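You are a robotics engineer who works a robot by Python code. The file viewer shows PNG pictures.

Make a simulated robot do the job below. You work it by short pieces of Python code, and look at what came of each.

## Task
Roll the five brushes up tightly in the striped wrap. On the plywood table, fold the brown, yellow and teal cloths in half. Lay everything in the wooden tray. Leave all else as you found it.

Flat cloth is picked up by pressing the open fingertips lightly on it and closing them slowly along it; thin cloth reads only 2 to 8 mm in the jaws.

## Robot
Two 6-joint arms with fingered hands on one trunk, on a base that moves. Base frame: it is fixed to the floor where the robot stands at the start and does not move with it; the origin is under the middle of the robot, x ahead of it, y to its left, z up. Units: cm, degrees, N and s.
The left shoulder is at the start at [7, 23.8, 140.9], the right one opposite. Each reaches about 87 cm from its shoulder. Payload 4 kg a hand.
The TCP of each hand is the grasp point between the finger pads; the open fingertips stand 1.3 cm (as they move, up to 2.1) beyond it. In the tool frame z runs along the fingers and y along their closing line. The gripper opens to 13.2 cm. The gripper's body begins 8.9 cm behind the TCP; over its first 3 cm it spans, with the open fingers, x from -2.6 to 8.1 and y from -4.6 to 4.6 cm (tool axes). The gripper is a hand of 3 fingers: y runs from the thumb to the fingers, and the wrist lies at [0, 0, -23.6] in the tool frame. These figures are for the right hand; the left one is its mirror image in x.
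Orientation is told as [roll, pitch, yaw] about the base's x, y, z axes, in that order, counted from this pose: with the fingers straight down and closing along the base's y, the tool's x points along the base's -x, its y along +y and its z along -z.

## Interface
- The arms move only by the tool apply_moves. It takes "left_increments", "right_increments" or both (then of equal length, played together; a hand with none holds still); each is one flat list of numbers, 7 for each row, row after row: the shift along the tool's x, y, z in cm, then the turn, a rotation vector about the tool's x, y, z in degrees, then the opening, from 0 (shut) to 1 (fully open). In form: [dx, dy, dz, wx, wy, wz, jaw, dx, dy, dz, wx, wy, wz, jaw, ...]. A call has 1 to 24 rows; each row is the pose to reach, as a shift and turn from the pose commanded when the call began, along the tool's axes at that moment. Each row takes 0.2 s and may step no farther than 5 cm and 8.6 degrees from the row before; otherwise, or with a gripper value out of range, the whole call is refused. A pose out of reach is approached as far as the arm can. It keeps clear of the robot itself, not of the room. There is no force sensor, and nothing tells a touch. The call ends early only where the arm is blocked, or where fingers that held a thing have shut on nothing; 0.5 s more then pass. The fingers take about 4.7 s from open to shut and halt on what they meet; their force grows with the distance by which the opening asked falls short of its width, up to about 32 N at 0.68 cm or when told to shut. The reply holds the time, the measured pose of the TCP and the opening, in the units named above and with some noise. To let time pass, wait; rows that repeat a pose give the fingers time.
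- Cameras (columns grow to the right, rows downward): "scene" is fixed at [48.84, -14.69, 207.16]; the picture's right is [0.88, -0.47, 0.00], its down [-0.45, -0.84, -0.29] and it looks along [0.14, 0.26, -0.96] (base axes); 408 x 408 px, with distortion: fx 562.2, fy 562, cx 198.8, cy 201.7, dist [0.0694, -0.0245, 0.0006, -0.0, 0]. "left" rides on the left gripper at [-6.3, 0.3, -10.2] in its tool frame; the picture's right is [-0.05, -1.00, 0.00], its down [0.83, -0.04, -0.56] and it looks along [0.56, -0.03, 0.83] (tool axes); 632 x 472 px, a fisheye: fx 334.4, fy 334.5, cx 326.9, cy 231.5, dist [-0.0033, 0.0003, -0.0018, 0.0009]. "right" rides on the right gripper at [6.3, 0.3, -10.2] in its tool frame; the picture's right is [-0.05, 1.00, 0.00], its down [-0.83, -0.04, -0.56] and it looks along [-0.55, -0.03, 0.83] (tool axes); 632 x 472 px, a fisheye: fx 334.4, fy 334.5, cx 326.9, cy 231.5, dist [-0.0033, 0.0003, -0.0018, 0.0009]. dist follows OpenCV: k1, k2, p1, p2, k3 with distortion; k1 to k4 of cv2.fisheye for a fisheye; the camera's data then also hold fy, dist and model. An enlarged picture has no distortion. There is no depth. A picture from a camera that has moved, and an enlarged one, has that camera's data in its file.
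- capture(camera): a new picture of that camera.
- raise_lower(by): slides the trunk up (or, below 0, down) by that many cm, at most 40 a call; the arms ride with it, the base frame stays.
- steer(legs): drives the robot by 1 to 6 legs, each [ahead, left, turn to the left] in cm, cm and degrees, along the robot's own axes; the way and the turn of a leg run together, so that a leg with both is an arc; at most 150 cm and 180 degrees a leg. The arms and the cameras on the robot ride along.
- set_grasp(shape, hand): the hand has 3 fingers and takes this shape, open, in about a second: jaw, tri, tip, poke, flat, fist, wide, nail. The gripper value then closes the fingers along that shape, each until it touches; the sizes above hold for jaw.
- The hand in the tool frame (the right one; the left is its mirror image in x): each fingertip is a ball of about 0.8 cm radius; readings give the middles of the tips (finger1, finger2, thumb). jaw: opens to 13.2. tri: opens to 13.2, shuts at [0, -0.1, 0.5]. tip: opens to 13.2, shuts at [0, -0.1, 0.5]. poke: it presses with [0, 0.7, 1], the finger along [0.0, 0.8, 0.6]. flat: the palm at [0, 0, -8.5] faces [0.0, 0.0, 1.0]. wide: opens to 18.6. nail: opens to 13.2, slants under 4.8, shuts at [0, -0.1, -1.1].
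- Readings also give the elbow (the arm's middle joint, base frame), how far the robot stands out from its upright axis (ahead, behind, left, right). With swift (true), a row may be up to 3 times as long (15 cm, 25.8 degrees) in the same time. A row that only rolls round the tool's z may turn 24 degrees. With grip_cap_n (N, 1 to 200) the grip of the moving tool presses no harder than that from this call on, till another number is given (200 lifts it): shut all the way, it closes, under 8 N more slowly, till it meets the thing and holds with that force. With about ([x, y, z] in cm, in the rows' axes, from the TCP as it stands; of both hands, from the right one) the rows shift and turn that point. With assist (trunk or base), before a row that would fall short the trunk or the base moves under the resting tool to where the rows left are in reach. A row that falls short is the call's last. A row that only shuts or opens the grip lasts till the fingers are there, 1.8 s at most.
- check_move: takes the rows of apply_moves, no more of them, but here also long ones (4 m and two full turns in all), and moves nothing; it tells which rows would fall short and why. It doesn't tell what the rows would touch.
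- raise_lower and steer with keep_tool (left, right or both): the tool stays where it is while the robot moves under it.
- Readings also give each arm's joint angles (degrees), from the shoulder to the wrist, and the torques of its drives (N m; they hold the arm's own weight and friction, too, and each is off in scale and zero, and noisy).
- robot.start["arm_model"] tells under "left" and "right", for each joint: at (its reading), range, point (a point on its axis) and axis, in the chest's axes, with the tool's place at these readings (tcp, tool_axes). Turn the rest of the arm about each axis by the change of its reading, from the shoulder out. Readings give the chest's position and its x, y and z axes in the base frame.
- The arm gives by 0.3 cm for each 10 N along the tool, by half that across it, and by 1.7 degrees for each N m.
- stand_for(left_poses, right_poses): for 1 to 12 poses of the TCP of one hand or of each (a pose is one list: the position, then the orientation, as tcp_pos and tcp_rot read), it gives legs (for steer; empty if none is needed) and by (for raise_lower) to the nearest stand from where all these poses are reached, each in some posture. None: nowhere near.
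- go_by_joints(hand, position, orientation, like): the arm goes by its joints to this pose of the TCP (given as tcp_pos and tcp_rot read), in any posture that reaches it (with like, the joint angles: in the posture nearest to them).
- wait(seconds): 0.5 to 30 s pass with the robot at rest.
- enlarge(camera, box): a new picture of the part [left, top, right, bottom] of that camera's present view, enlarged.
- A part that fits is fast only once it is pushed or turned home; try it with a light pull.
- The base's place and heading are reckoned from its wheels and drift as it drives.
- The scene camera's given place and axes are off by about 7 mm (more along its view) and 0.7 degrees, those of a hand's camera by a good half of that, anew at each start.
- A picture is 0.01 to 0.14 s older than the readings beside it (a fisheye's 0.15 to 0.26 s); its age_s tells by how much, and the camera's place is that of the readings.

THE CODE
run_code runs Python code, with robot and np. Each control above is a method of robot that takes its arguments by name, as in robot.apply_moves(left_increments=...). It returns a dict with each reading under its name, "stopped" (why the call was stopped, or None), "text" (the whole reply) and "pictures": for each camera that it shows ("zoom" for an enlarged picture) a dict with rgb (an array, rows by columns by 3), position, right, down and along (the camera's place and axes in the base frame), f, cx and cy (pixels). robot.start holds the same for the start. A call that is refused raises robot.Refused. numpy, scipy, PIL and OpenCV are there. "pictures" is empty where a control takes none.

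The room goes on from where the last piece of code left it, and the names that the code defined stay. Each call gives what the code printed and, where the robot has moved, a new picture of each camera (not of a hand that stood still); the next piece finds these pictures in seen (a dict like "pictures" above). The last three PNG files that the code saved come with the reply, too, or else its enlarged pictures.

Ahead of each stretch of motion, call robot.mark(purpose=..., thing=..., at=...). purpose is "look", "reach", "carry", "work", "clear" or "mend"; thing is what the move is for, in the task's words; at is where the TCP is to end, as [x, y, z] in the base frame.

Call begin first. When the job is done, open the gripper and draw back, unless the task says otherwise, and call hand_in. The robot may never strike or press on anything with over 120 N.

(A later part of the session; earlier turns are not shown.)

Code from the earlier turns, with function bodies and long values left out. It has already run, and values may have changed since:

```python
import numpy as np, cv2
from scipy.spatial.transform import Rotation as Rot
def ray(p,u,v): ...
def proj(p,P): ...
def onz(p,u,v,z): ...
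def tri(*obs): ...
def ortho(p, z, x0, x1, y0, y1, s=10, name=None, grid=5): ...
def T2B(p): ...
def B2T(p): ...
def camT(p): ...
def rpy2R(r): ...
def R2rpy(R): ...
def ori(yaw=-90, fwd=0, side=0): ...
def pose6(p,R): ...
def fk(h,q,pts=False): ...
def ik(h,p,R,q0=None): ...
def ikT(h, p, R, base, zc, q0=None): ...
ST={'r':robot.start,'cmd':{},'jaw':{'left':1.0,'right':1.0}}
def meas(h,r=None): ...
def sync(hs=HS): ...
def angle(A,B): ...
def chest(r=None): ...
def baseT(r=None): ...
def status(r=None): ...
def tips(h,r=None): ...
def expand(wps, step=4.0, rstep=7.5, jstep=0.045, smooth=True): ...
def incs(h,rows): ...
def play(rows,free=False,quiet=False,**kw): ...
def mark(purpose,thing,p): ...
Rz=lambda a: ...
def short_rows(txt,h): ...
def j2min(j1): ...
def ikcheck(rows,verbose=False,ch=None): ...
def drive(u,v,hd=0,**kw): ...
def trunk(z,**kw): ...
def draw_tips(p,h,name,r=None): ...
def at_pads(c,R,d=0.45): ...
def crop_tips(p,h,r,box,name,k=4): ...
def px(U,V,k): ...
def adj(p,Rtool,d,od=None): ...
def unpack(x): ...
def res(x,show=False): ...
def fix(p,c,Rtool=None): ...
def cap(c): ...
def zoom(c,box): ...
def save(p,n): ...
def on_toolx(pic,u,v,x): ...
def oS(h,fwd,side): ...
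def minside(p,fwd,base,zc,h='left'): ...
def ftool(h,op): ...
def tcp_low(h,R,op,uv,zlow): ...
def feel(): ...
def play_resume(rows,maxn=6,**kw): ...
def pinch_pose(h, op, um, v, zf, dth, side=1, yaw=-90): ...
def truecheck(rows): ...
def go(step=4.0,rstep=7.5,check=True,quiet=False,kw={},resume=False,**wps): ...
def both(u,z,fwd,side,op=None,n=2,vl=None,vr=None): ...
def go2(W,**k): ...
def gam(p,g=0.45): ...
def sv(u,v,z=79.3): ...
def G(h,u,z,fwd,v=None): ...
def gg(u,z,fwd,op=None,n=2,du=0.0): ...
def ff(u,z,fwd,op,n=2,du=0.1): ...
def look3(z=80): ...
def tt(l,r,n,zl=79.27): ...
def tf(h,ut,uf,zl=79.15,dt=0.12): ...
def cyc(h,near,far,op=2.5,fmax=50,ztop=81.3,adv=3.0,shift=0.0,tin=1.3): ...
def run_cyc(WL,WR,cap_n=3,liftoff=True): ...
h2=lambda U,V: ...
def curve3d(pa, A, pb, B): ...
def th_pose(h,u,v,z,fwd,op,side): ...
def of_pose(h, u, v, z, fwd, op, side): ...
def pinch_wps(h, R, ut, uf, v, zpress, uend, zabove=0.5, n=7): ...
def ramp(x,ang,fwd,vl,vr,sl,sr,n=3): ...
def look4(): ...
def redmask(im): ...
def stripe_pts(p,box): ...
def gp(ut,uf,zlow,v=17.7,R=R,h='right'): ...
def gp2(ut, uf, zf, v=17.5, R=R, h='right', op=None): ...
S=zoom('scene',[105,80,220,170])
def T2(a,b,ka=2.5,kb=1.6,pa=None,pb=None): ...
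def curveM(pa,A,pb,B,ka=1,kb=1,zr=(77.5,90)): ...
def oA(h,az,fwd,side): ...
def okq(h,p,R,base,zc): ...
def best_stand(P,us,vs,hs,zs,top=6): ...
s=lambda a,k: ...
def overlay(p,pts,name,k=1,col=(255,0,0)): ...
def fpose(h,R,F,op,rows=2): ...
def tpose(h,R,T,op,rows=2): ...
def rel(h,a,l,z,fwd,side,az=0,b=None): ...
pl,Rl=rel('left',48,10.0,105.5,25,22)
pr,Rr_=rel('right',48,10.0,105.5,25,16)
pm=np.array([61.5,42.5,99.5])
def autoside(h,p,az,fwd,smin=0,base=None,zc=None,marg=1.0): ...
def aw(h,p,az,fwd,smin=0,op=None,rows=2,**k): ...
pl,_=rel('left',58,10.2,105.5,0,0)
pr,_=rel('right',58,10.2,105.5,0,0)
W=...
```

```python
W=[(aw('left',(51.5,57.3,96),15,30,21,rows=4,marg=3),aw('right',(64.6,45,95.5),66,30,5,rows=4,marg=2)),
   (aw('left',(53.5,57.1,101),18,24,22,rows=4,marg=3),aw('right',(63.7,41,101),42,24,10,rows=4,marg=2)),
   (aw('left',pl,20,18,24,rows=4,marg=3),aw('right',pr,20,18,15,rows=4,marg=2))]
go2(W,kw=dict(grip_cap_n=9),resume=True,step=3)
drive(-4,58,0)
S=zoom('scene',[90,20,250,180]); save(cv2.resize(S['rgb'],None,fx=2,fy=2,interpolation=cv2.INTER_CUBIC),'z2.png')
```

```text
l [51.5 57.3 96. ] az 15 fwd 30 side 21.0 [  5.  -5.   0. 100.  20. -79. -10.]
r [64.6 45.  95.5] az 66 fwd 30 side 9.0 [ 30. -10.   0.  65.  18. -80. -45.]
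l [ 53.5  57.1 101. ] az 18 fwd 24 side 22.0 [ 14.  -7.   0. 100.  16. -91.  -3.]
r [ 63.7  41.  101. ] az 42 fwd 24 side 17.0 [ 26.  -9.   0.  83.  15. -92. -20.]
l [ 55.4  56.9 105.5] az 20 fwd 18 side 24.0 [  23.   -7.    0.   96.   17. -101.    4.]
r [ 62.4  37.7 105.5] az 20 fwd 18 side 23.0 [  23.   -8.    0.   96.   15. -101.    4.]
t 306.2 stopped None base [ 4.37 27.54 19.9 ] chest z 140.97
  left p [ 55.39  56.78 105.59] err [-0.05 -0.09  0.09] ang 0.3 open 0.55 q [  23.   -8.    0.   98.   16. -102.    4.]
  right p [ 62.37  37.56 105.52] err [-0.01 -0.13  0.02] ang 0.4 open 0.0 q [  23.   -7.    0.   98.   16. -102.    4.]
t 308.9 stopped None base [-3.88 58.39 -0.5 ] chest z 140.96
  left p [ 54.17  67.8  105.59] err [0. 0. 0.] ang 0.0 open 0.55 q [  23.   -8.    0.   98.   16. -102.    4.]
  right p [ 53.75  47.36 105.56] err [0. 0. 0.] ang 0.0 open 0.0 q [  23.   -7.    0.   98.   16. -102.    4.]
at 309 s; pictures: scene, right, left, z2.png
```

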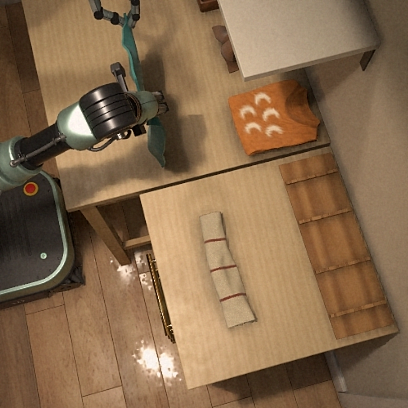

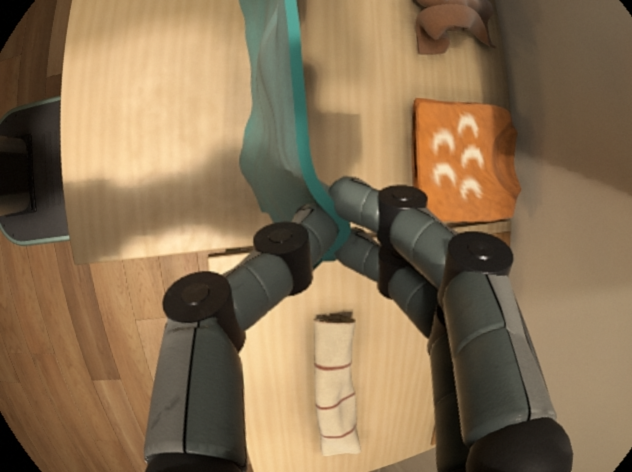

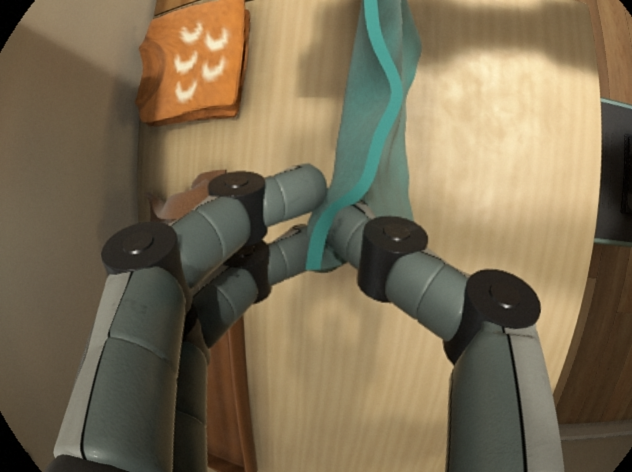

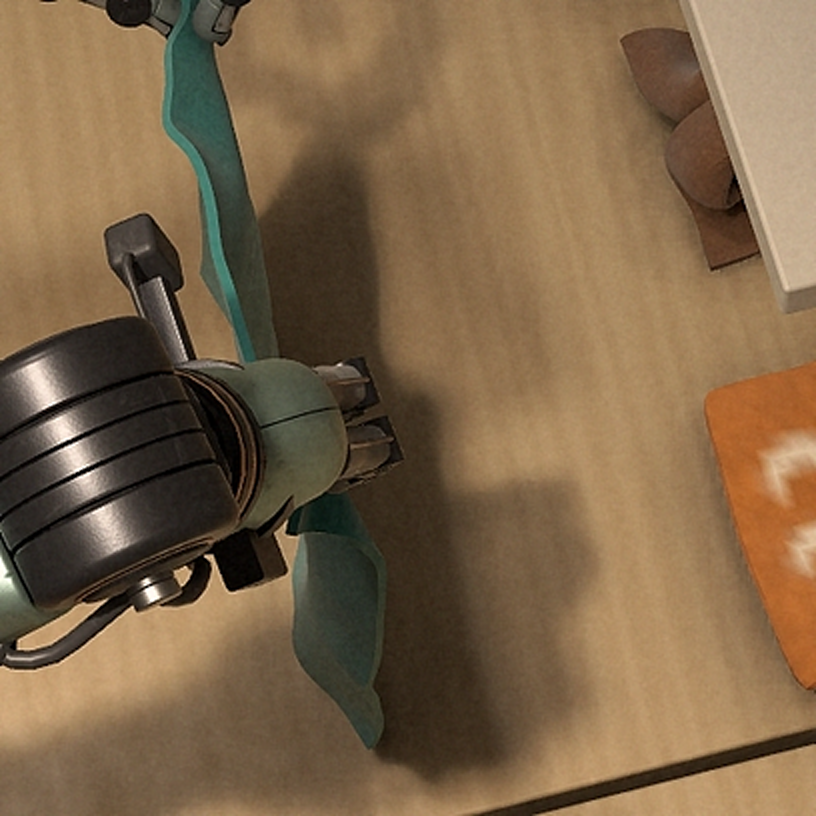

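```python
a=zoom('right',[300,295,372,367]); save((255*(a['rgb']/255.)**0.6).astype(np.uint8),'z.png')
ZR=zoom('right',[200,60,400,260]); ZL=zoom('left',[290,30,490,230]); save(np.hstack([ZL['rgb'],ZR['rgb']]),'z1.png')
for z in (78.3,79,80,81,82,83): P=onz(S,*s((372,748),2),z); print(P.round(1),proj(ZR,P).round(0))
```

```text
[54.3 45.4 78.3] [[236. 487.]]
[54.3 45.1 79. ] [[239. 495.]]
[54.3 44.7 80. ] [[242. 507.]]
[54.2 44.4 81. ] [[245. 520.]]
[54.2 44.  82. ] [[249. 533.]]
[54.2 43.6 83. ] [[253. 547.]]
at 312 s; pictures: z.png, z1.png
```

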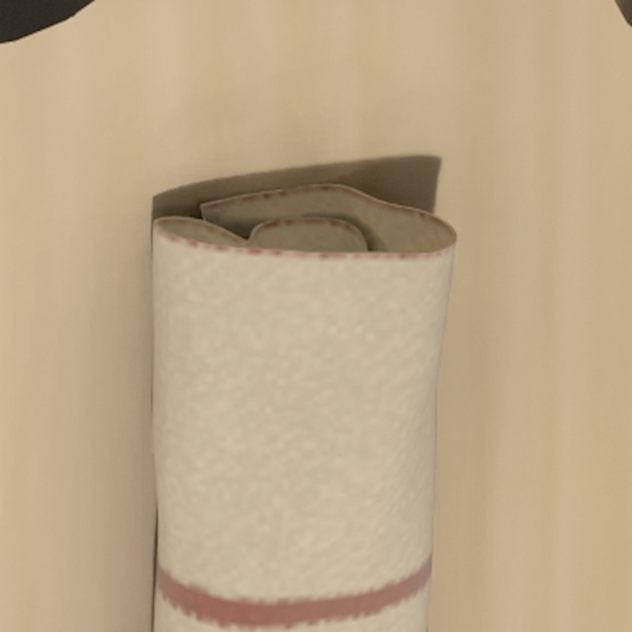

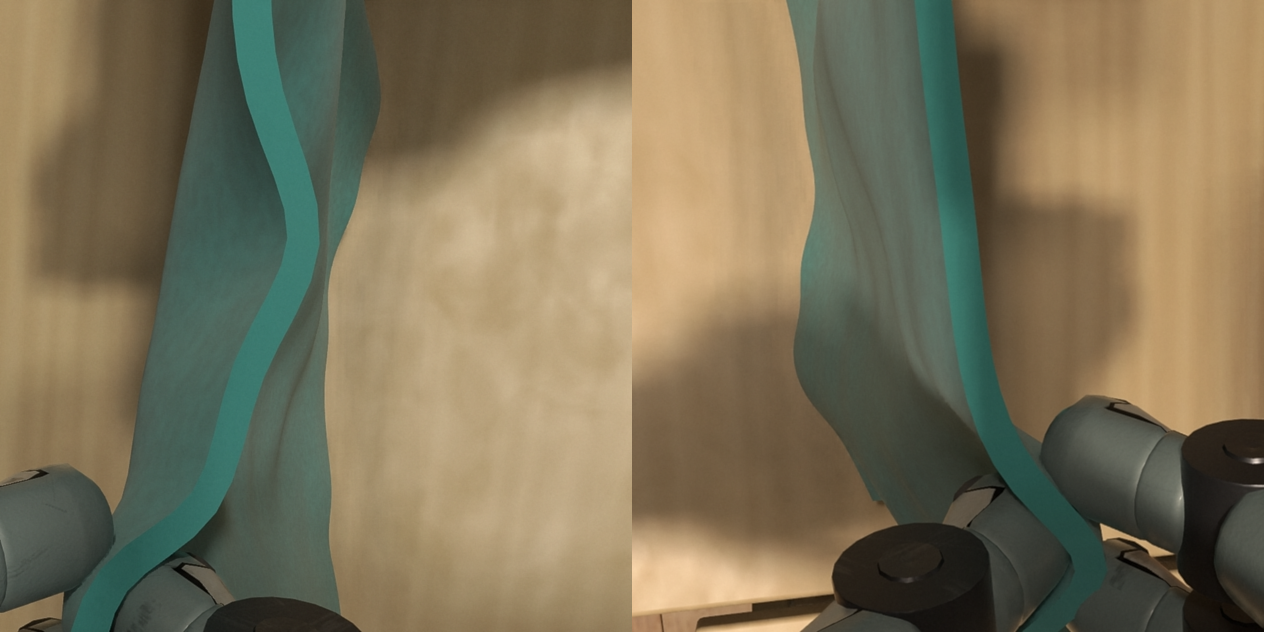

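```python
vc=58.0; hw=10.45
def both(u,z,fwd,rows=3,smin=(18,18),hw_=None,op=None,az=(0,0),du=0,vc_=None,marg=(3,2)):
    w=hw if hw_ is None else hw_; c=vc if vc_ is None else vc_
    return (aw('left',(u+du,c+w,z),az[0],fwd,smin[0],op,rows,marg=marg[0]),aw('right',(u-du,c-w,z),az[1],fwd,smin[1],op,rows,marg=marg[1]))
W=[both(49.5,105.2,14,4),both(51.5,103.6,16,3),both(56,100.5,20,3),both(61,96,25,4),both(65,92.3,28,3)]
mark('work','teal cloth',(65,58,92.3))
go2(W,kw=dict(grip_cap_n=9),resume=True,step=3)
S=zoom('scene',[90,20,250,180]); ortho(S,78.5,42,74,38,78,s=22,name='o3.png',grid=2)
```

```text
l [ 49.5  68.4 105.2] az 0 fwd 14 side 25.0 [  18.   -7.    0.  104.   19. -107.    7.]
r [ 49.5  47.6 105.2] az 0 fwd 14 side 24.0 [  19.   -8.    0.  103.   17. -107.    5.]
l [ 51.5  68.4 103.6] az 0 fwd 16 side 24.0 [  19.   -7.    0.  100.   17. -102.    4.]
r [ 51.5  47.6 103.6] az 0 fwd 16 side 24.0 [  19.   -7.    0.   99.   17. -102.    4.]
l [ 56.   68.4 100.5] az 0 fwd 20 side 22.0 [ 22.  -7.   0.  89.  15. -91.   1.]
r [ 56.   47.6 100.5] az 0 fwd 20 side 21.0 [ 22.  -8.   0.  88.  13. -91.   0.]
l [61.  68.4 96. ] az 0 fwd 25 side 18.0 [ 26.  -8.   0.  74.  10. -75.  -2.]
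r [61.  47.6 96. ] az 0 fwd 25 side 18.0 [ 27.  -8.   0.  73.  11. -75.  -3.]
l [65.  68.4 92.3] az 0 fwd 28 side 18.0 [ 33.  -6.   0.  56.  13. -61.  -5.]
r [65.  47.6 92.3] az 0 fwd 28 side 18.0 [ 34.  -7.   0.  54.  13. -60.  -6.]
t 315.4 stopped None base [-3.89 58.4  -0.6 ] chest z 140.96
  left p [65.04 68.36 92.31] err [ 0.04 -0.09  0.01] ang 0.2 open 0.55 q [ 31.  -6.   0.  58.  13. -62.  -5.]
  right p [65.05 47.47 92.24] err [ 0.05 -0.08 -0.06] ang 0.3 open 0.0 q [ 33.  -7.   0.  56.  14. -61.  -7.]
at 315 s; pictures: scene, right, left, o3.png
```

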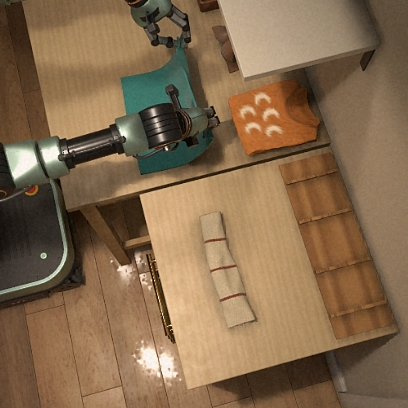

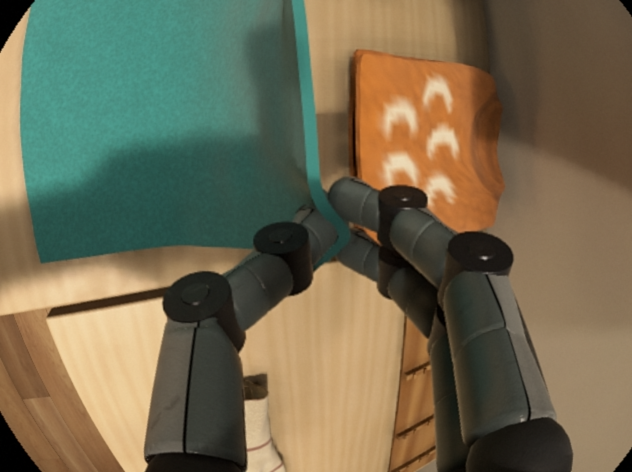

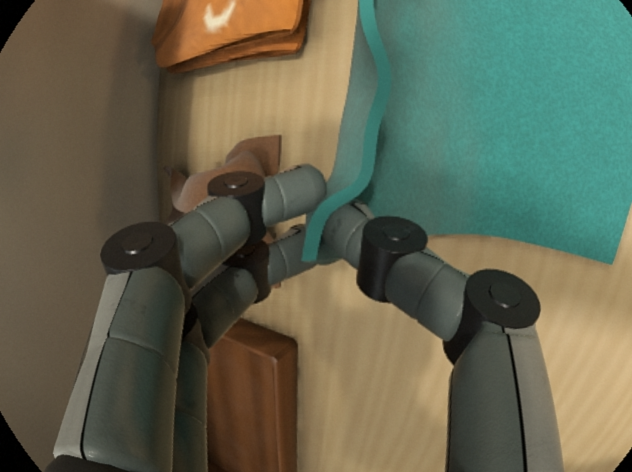

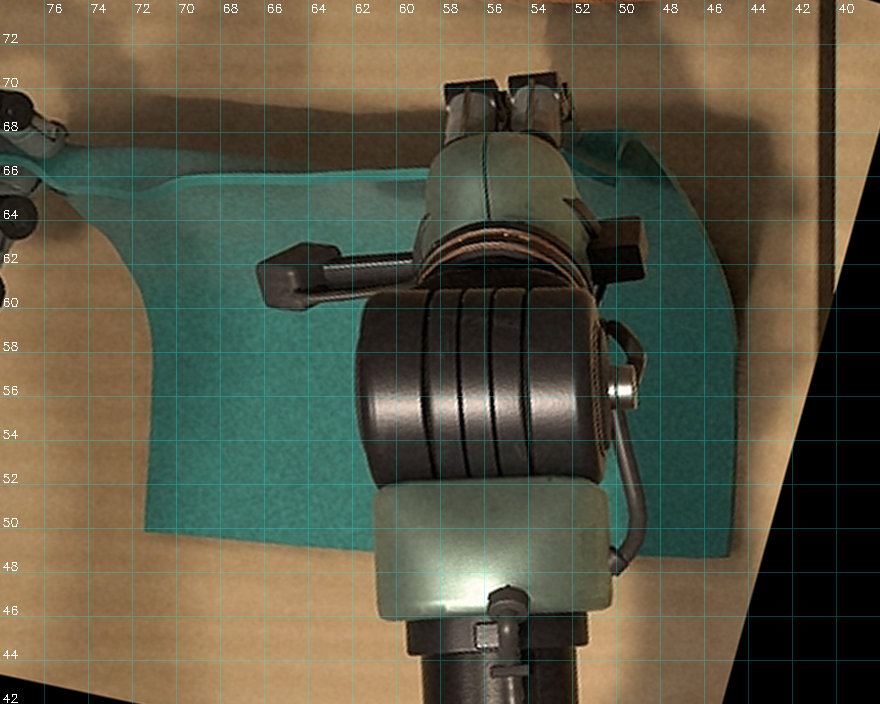

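```python
Lf=cap('left'); Rf=cap('right'); print(onz(Lf,613,265,78.65).round(2),onz(Rf,40,262,78.65).round(2))
vc=58.9
W=[both(61,91.6,30,3,du=0.2,vc_=58.3),both(56.5,88.8,32,3,du=0.4,vc_=58.6),both(52.8,85,33,3,du=0.6),both(50.7,81.8,33,3,du=0.6)]
mark('work','teal cloth',(50.7,58.9,81.3))
go2(W,kw=dict(grip_cap_n=9),resume=True,step=3)
S=zoom('scene',[90,20,250,180]); ortho(S,79,42,74,38,78,s=22,name='o3.png',grid=2)
save(np.hstack([zoom('left',[170,60,490,400])['rgb'],zoom('right',[170,60,490,400])['rgb']]),'z1.png'); print(tips('left'),tips('right'))
```

```text
[49.8  71.53 78.65] [48.33 44.95 78.65]
l [61.2 68.8 91.6] az 0 fwd 30 side 18.0 [ 23.  -7.   0.  69.  12. -63.  -6.]
r [60.8 47.8 91.6] az 0 fwd 30 side 18.0 [ 23.  -8.   0.  69.  11. -63.  -7.]
l [56.9 69.  88.8] az 0 fwd 32 side 19.0 [ 13.  -7.   0.  77.  15. -59.  -9.]
r [56.1 48.2 88.8] az 0 fwd 32 side 21.0 [ 13.  -8.   0.  77.  16. -59. -12.]
l [53.4 69.4 85. ] az 0 fwd 33 side 18.0 [  7.  -7.   0.  78.  14. -53. -11.]
r [52.2 48.4 85. ] az 0 fwd 33 side 22.0 [  6.  -8.   0.  78.  19. -54. -16.]
l [51.3 69.4 81.8] az 0 fwd 33 side 18.0 [  4.  -7.   0.  75.  16. -48. -14.]
r [50.1 48.4 81.8] az 0 fwd 33 side 21.0 [  3.  -8.   0.  75.  20. -48. -18.]
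t 322.5 stopped None base [-3.89 58.4  -0.6 ] chest z 140.97
  left p [51.28 69.21 81.79] err [-0.02 -0.14 -0.01] ang 0.1 open 0.55 q [  4.  -7.   0.  76.  16. -48. -13.]
  right p [50.11 48.34 81.76] err [ 0.01 -0.11 -0.04] ang 0.2 open 0.0 q [  3.  -8.   0.  76.  20. -49. -18.]
[[52.02 67.97 82.25]
 [52.37 70.25 81.62]
 [50.84 69.25 81.22]] [[50.7  49.74 81.98]
 [51.21 47.48 81.24]
 [49.76 48.53 80.95]]
at 323 s; pictures: scene, right, left, o3.png, z1.png
```

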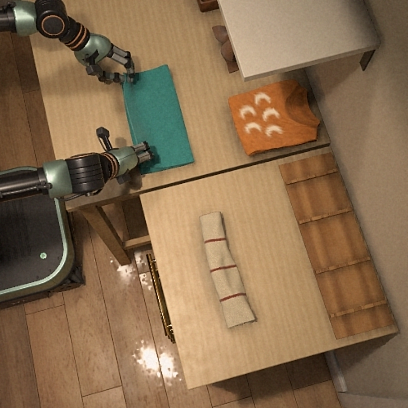

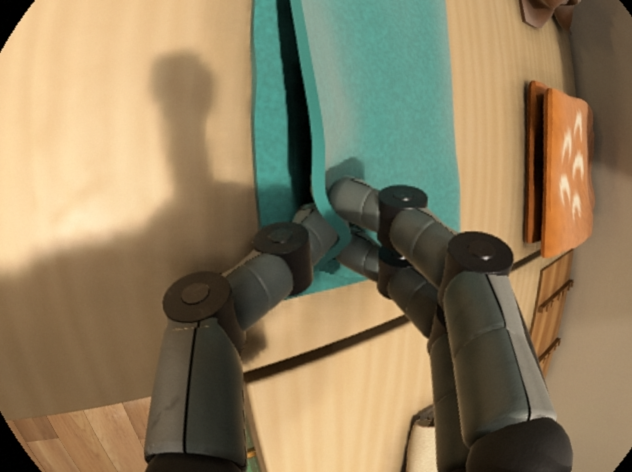

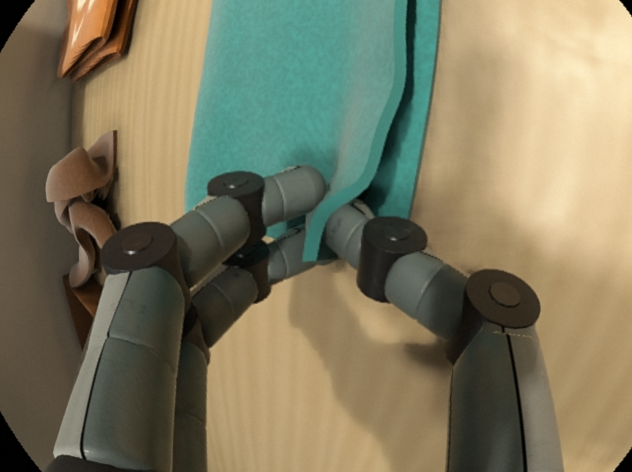

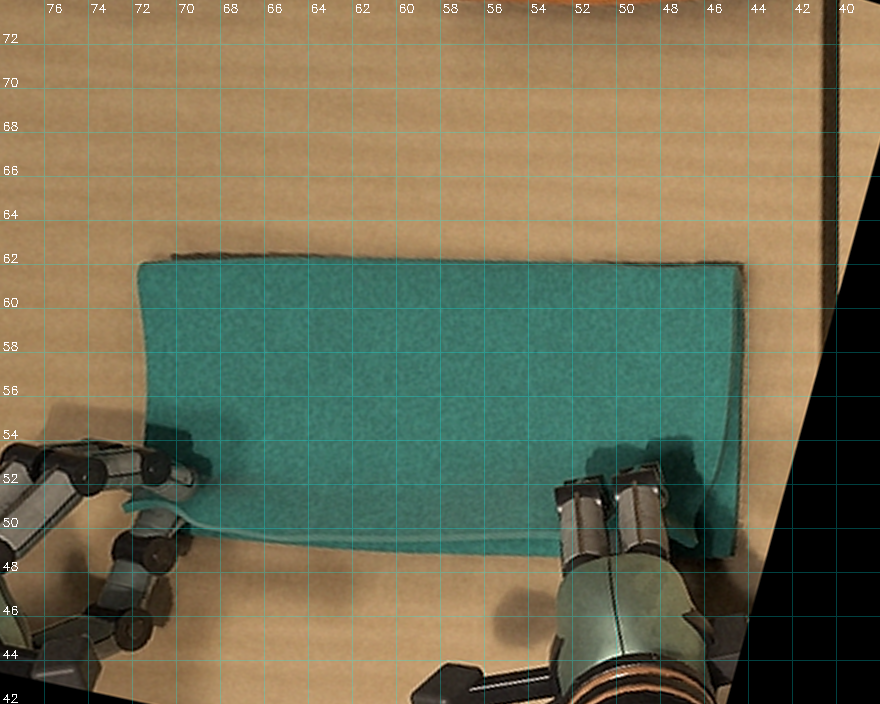

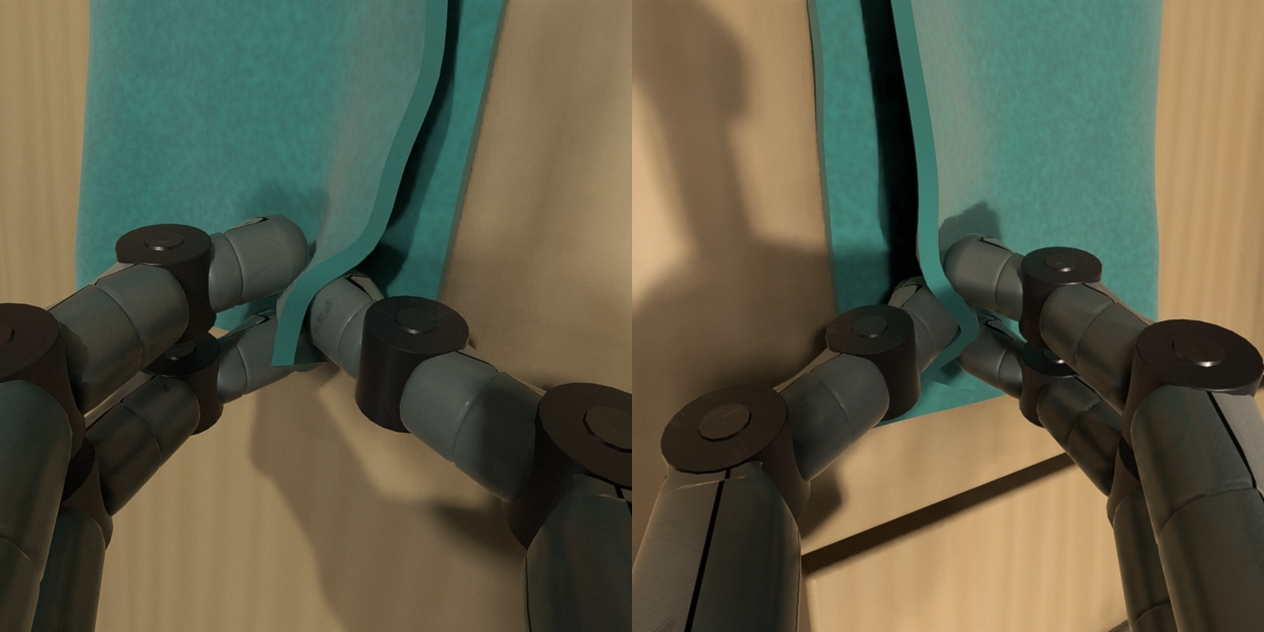

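```python
RL=ST['cmd']['left'][1]; RR=ST['cmd']['right'][1]
TL=np.array([51.1,69.1,80.25]); TR=np.array([50.0,48.25,80.15])
RR2=oA('right',0,33,24); RL2=oA('left',0,33,20)
mark('clear','teal cloth',(48.5,58.9,85))
go2([(tpose('left',RL,TL,0.0,2),tpose('right',RR,TR,0.0,2)),
     (tpose('left',RL,TL+[-0.4,0,0],1.6,3),tpose('right',RR,TR+[-0.4,0,0],1.6,3)),
     (tpose('left',RL2,TL+[-3.0,0,0],3.0,4),tpose('right',RR2,TR+[-3.0,0,0],3.0,4)),
     (tpose('left',RL2,TL+[-3.6,3,4],3.2,2),tpose('right',RR2,TR+[-3.6,-3,4],3.2,2))],kw=dict(grip_cap_n=9),resume=True,step=3)
S=zoom('scene',[90,20,250,180]); ortho(S,79,42,74,38,78,s=22,name='o3.png',grid=2)
```

```text
t 325.8 stopped None base [-3.89 58.4  -0.6 ] chest z 140.97
  left p [49.44 72.03 85.92] err [ 0.03 -0.2   0.  ] ang 0.4 open 3.12 q [ -1.  -3.   0.  89.  21. -57. -13.]
  right p [48.39 45.04 85.8 ] err [ 0.08 -0.05 -0.01] ang 0.2 open 3.22 q [ -1.  -2.   0.  88.  27. -58. -18.]
at 326 s; pictures: scene, right, left, o3.png
```

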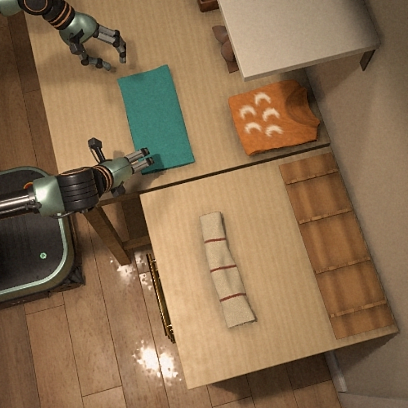

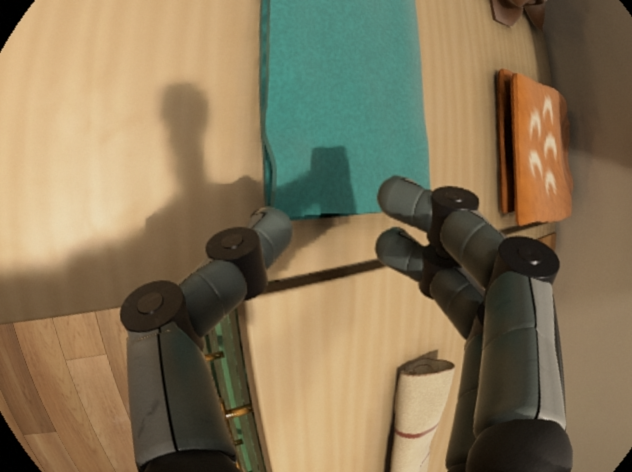

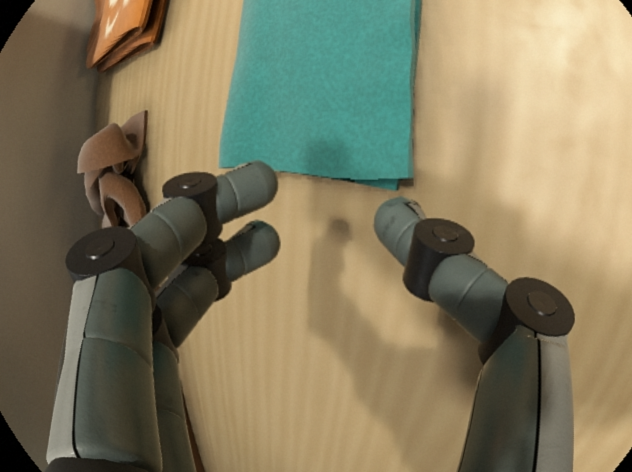

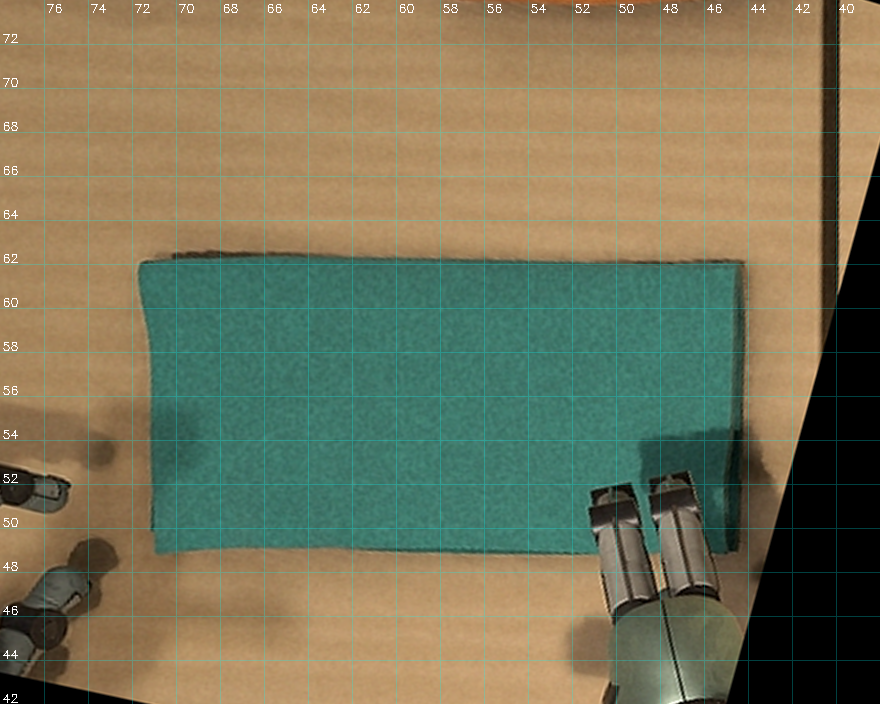

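```python
def gm(p,g=0.75): return (255*((p['rgb'] if isinstance(p,dict) else p)/255.)**g).astype(np.uint8)
B1=zoom('left',[50,100,185,235]); save(cv2.resize(gm(B1),None,fx=1.4,fy=1.4,interpolation=cv2.INTER_CUBIC),'z.png'); print(B1['position'])
```

```text
[43.86 69.7  94.97]
at 326 s; pictures: z.png
```

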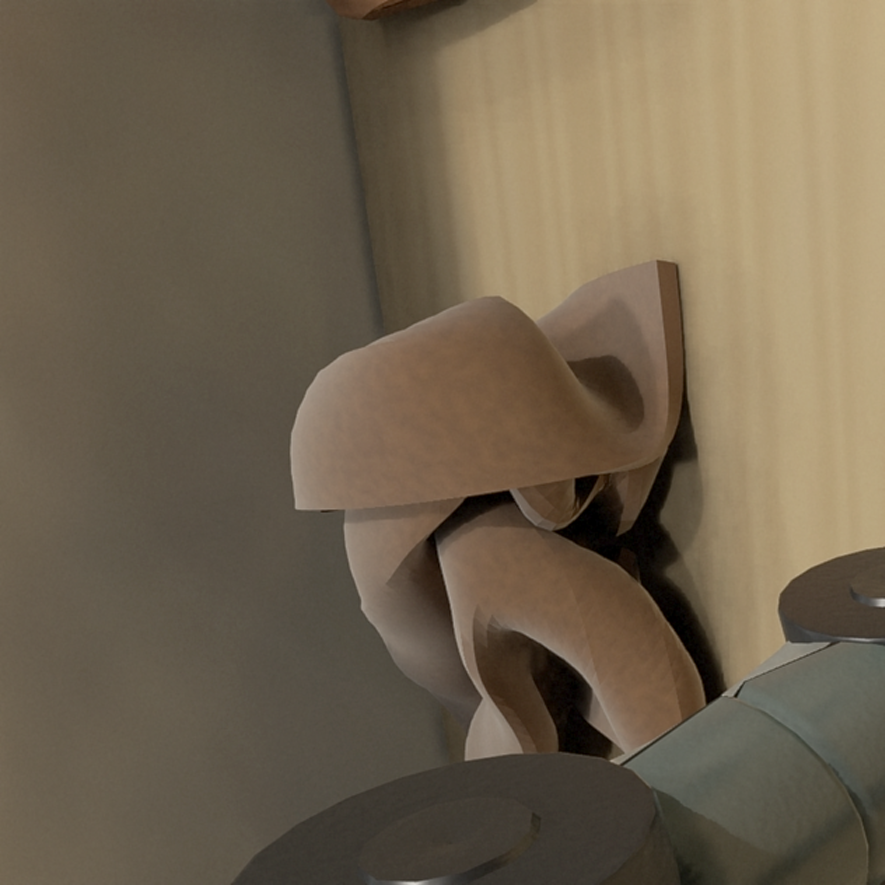

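```python
mark('reach','brown cloth',(70,63,88))
drive(9.5,73,0)
go2([(aw('left',(68,81,92),0,35,28,3.2,marg=3),aw('right',(70.5,63,89),0,35,15,3.4,marg=2))])
save(np.hstack([gm(cap('left')),gm(cap('right'))]),'z1.png')
```

```text
t 328.1 stopped None base [ 9.66 73.25 -0.1 ] chest z 140.97
  left p [62.71 87.25 85.96] err [0. 0. 0.] ang 0.0 open 3.12 q [ -1.  -3.   0.  89.  21. -57. -13.]
  right p [61.97 60.24 85.82] err [0. 0. 0.] ang 0.0 open 3.22 q [ -1.  -2.   0.  88.  27. -58. -18.]
l [68 81 92] az 0 fwd 35 side 29.0 [  9.  -7.   0.  85.  26. -62. -16.]
r [70.5 63.  89. ] az 0 fwd 35 side 20.0 [ 12.  -8.   0.  77.  16. -56. -12.]
t 329.8 stopped None base [ 9.65 73.25 -0.1 ] chest z 140.97
  left p [68.01 81.   91.9 ] err [ 0.01  0.   -0.1 ] ang 0.3 open 3.12 q [  8.  -7.   0.  86.  26. -62. -16.]
  right p [70.44 62.91 88.87] err [-0.06 -0.09 -0.13] ang 0.0 open 3.41 q [ 12.  -8.   0.  77.  16. -56. -12.]
at 330 s; pictures: scene, right, left, z1.png
```

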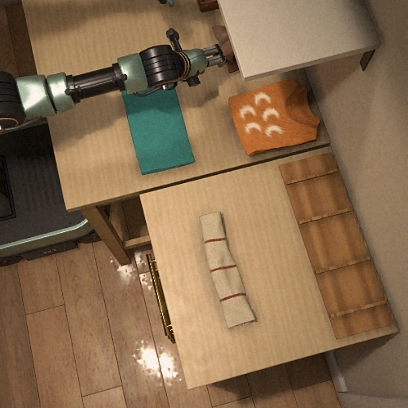

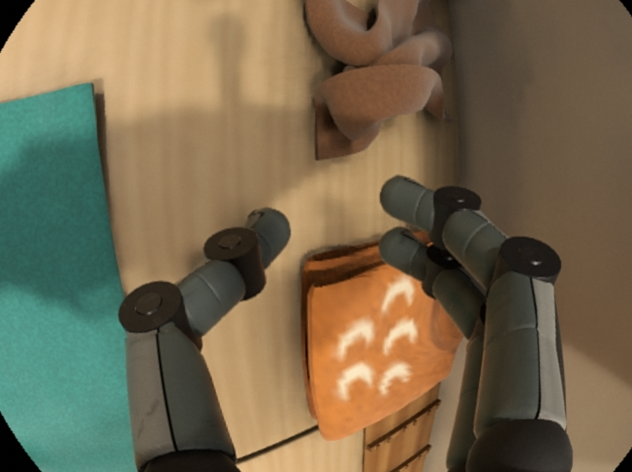

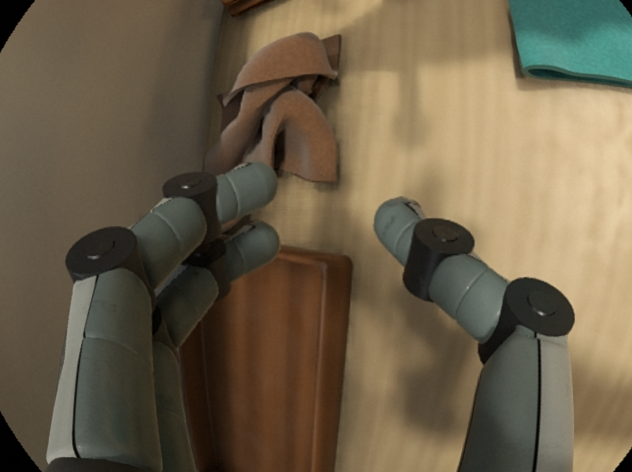

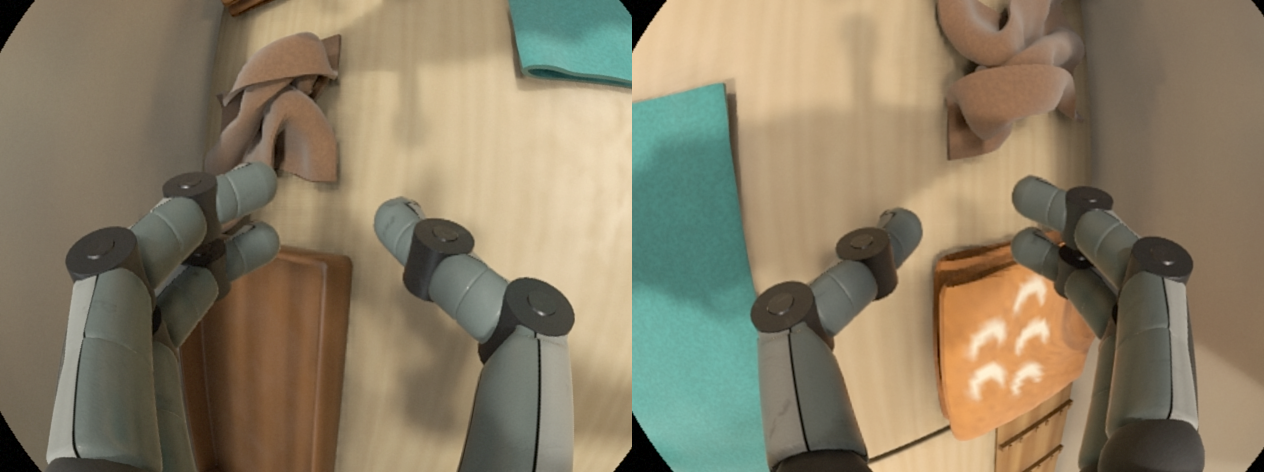

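```python
BL=zoom('left',[185,20,365,200]); BR=zoom('right',[290,0,465,175])
up=lambda p,k=1.5,g=0.7: cv2.resize(gm(p,g),None,fx=k,fy=k,interpolation=cv2.INTER_CUBIC)
save(up(BL),'a.png'); save(up(BR),'b.png'); print(BL['position'],BR['position'])
```

```text
[ 61.99  80.33 100.92] [63.53 65.77 98.87]
at 330 s; pictures: a.png, b.png
```

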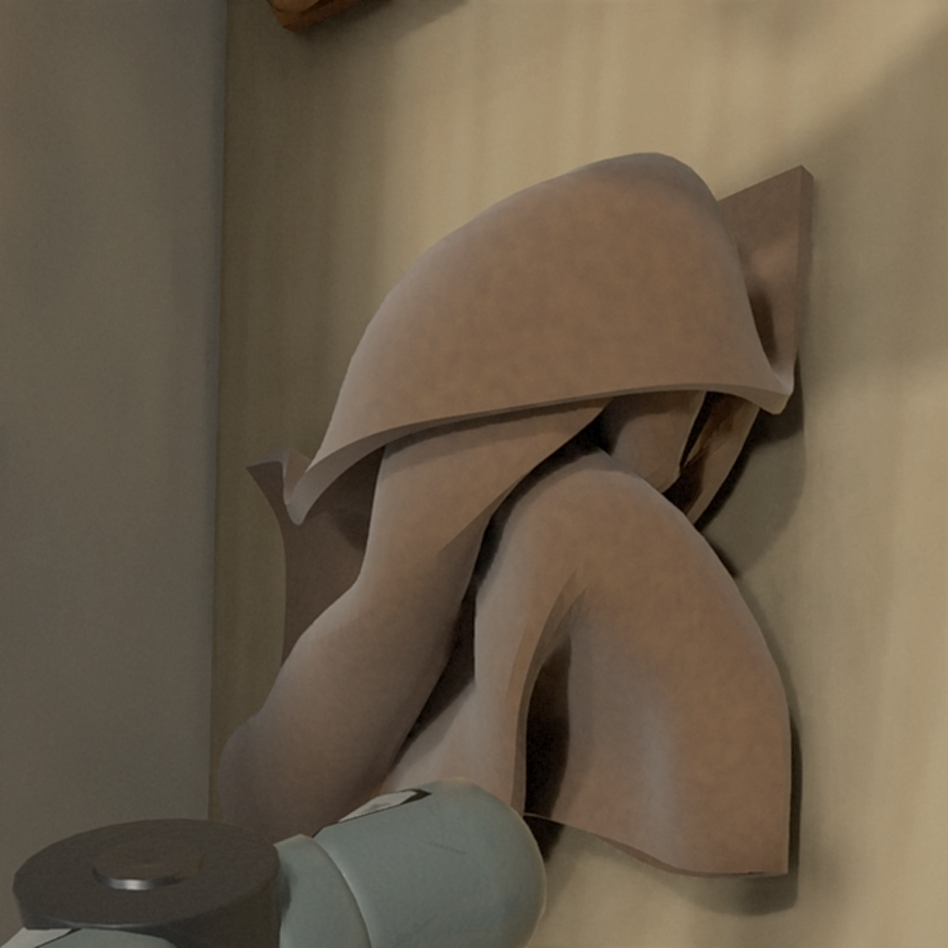

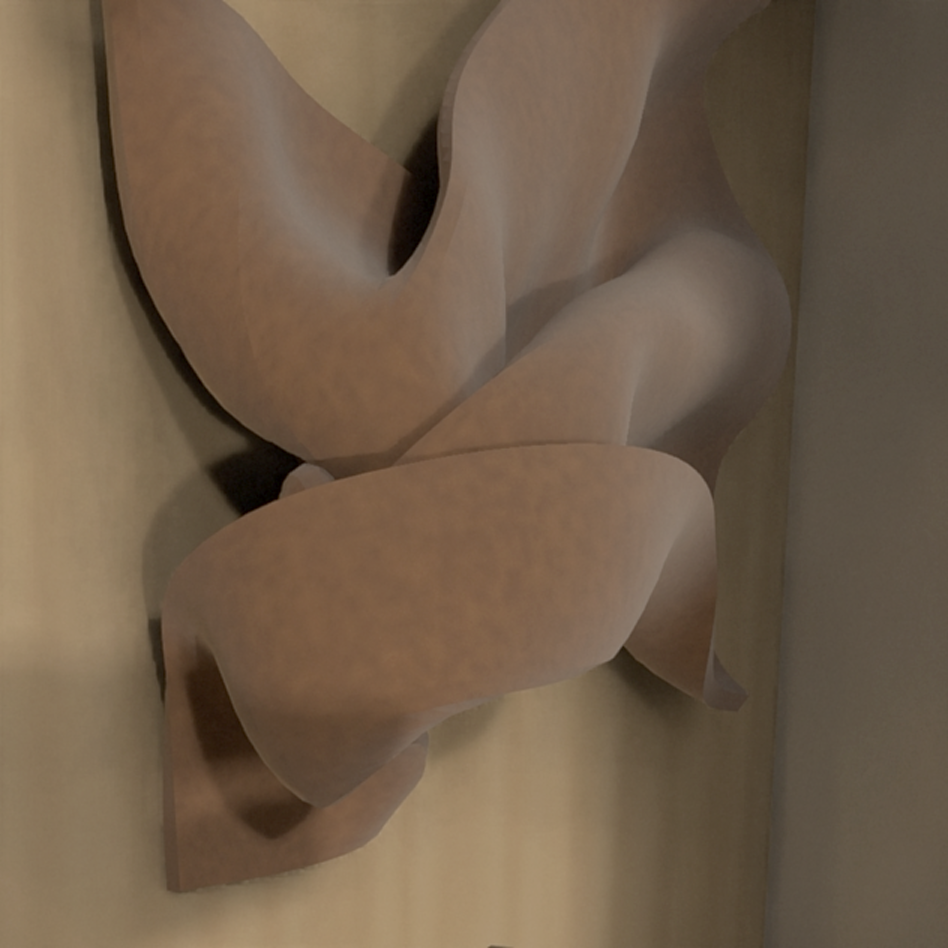

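```python
k=1.5
print('K1',T2((803,167),(178,890),k,k,BL,BR)); print('K2',T2((248,467),(745,700),k,k,BL,BR))
S=zoom('scene',[195,5,255,65]); save(up(S,2,0.9),'z2.png')
for z in (78.8,79.3,79.8,80.3,81): P=onz(BL,*s((786,873),k),z); print(P.round(2),(proj(S,P)*2).round(0))
print(curveM(BL,[(785,760),(778,690),(750,620),(715,555)],BR,[(105,0),(112,120),(140,270),(210,390),(300,460)],k,k))
print(curveM(BL,[(720,876),(660,866),(600,838),(530,815)],BR,[(222,0),(290,80),(350,130),(408,172)],k,k))
print('teal corner by hand cam',onz(cap('right'),93,84,79.3).round(2))
```

```text
K1 (array([76.75, 65.21, 78.25]), [0.03, 0.03])
K2 (array([91.92, 68.65, 79.42]), [0.03, 0.03])
[76.08 78.54 78.8 ] [[244. 325.]]
[75.76 78.58 79.3 ] [[228. 312.]]
[75.44 78.62 79.8 ] [[211. 298.]]
[75.12 78.66 80.3 ] [[195. 285.]]
[74.68 78.71 81.  ] [[172. 266.]]
[[77.06 76.16 77.5   0.91]
 [76.72 74.97 78.4   0.32]
 [76.95 73.79 79.13  0.04]
 [77.25 72.76 79.93  0.46]]
[[77.25 78.64 79.33 18.68]
 [78.92 78.42 79.08  0.42]
 [80.6  77.82 78.98  0.57]
 [82.25 77.35 79.35 17.08]]
teal corner by hand cam [61.78 70.98 79.3 ]
at 330 s; pictures: z2.png
```

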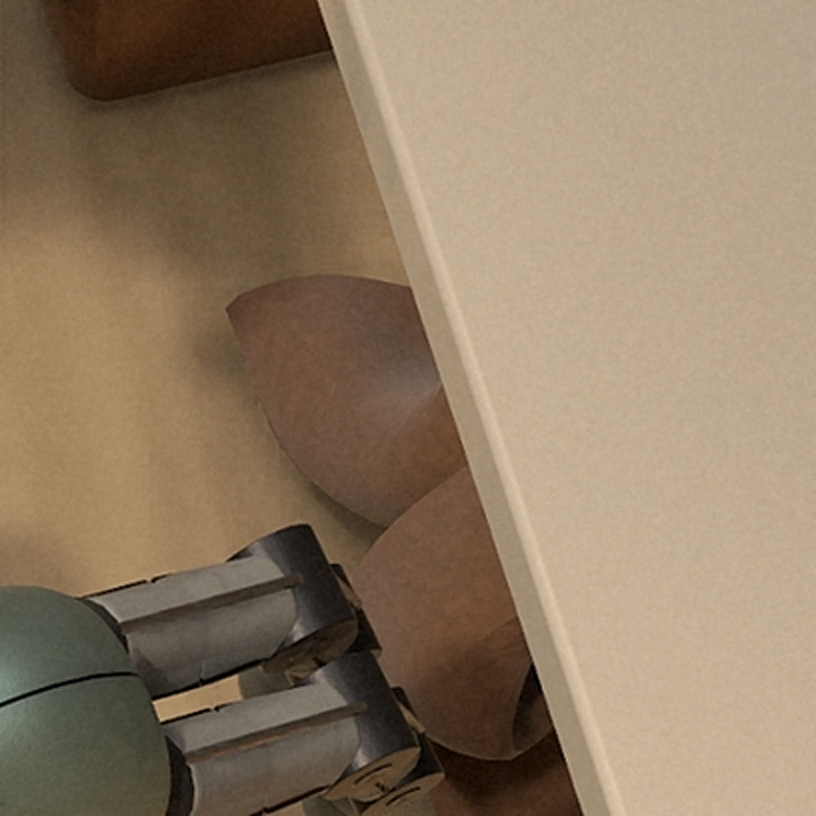

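```python
P0=robot.start['pictures']; print([ (k,np.round(B2T(v['position']),0)) for k,v in P0.items()])
save(np.hstack([gm(P0['left']['rgb']),gm(P0['right']['rgb'])]),'z1.png')
print({k:v for k,v in ST['r'].items() if k not in('pictures','text') and ('stand' in k or 'out' in k or 'elbow' in k)})
```

```text
[('scene', array([ 51.,  -4., 207.])), ('right', array([ 55., -10., 103.])), ('left', array([ 48.,  47., 111.]))]
{'left_elbow': [44.2, 85.5, 109.9], 'right_elbow': [37.2, 46.6, 110.5], "left joints allow a turn about the tool's z of": [150.0, -180.0], "right joints allow a turn about the tool's z of": [180.0, -160.0], 'stands out': [65.0, 27.0, 30.0, 30.0]}
at 330 s; pictures: z1.png
```

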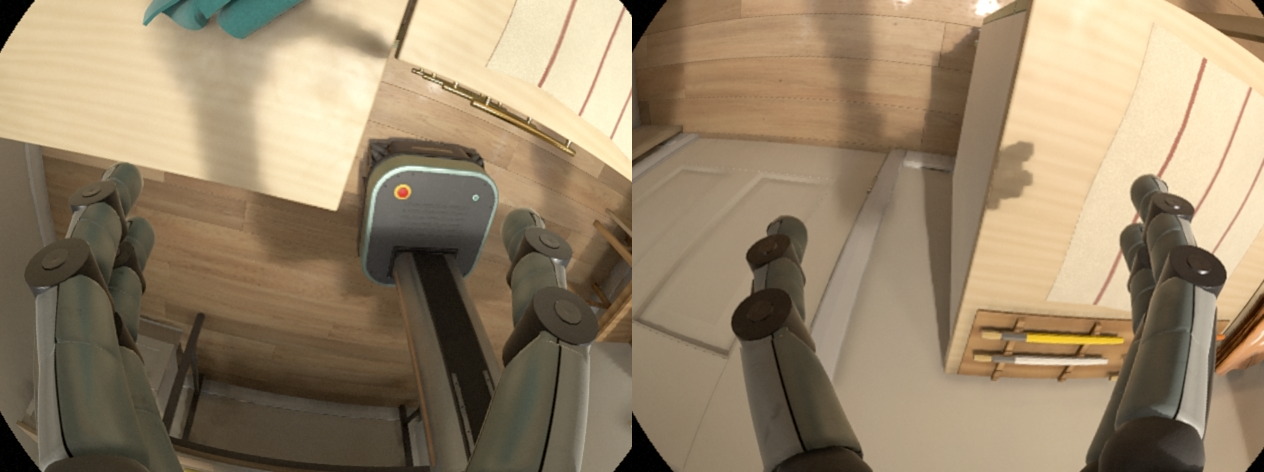

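```python
R=oA('left',0,9,6)
P=[('left',(77.5,76.3,79.9),R),('left',(78.8,76.3,79.8),R),('left',(76,76.3,86),oA('left',0,15,8))]
for hd in (-12,-16,-20,-25):
    for u in (10,12,14):
        for z in (141,136):
            print(hd,u,z,[round(float(okq(h,p,R_,(u,73,hd),z)[0]),1) for h,p,R_ in P],end=' | ')
    print()
```

```text
-12 10 141 [-52.2, -53.1, 8.4] | -12 10 136 [12.6, -50.8, 7.4] | -12 12 141 [-50.8, -51.8, 6.0] | -12 12 136 [10.4, 12.2, 5.0] | -12 14 141 [10.6, -50.4, 3.5] | -12 14 136 [7.8, 9.5, 2.5] | 
-16 10 141 [-51.0, -51.9, 11.2] | -16 10 136 [15.3, 16.9, 10.7] | -16 12 141 [15.2, -50.6, 8.8] | -16 12 136 [12.8, 14.4, 8.4] | -16 14 141 [12.1, 14.1, 7.5] | -16 14 136 [10.5, 12.1, 7.3] | 
-20 10 141 [11.9, -50.8, 14.2] | -20 10 136 [17.8, 19.3, 14.3] | -20 12 141 [16.8, 18.8, 12.9] | -20 12 136 [15.7, 17.1, 13.2] | -20 14 141 [14.3, 16.0, 12.1] | -20 14 136 [13.4, 14.8, 12.4] | 
-25 10 141 [22.1, 20.0, 19.5] | -25 10 136 [21.5, 22.9, 20.7] | -25 12 141 [19.7, 21.3, 19.0] | -25 12 136 [19.4, 20.8, 20.2] | -25 14 141 [17.4, 18.9, 18.4] | -25 14 136 [18.4, 18.7, 19.5] |
at 330 s; pictures: none, as the robot has not moved
```

```python
mark('reach','brown cloth',(77.5,76.3,83))
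drive(12.5,73,-18,keep_tool='left')
R=oA('left',0,10,6)
go(left=[tpose('left',oA('left',0,20,14),(72.5,77.5,85.5),4.4,4),tpose('left',R,(74.5,76.3,82.3),4.4,3)])
a=zoom('left',[170,60,490,400]); save(up(a,1.4,0.75),'a.png'); print(tips('left'))
```

```text
t 332.9 stopped None base [ 12.48  73.05 -19.  ] chest z 140.97
  left p [68.21 80.51 91.88] err [0. 0. 0.] ang 0.0 open 3.12 q [-12.  18.   0. 105.  37. -51.   7.]
  right p [67.03 43.96 88.9 ] err [0. 0. 0.] ang 0.0 open 3.41 q [ 12.  -8.   0.  77.  16. -56. -12.]
t 335.5 stopped None base [ 12.48  73.05 -19.  ] chest z 140.97
  left p [77.49 76.3  83.34] err [-0.01 -0.04  0.13] ang 0.2 open 4.27 q [ 28.   1.   0.  54.   4. -70.  17.]
  right p [67.01 43.96 88.93] err [-0.02 -0.    0.03] ang 0.0 open 3.41 q [ 12.  -8.   0.  78.  16. -56. -12.]
[[80.56 75.05 83.44]
 [80.6  77.52 83.23]
 [74.52 76.24 82.41]]
at 336 s; pictures: scene, right, left, a.png
```

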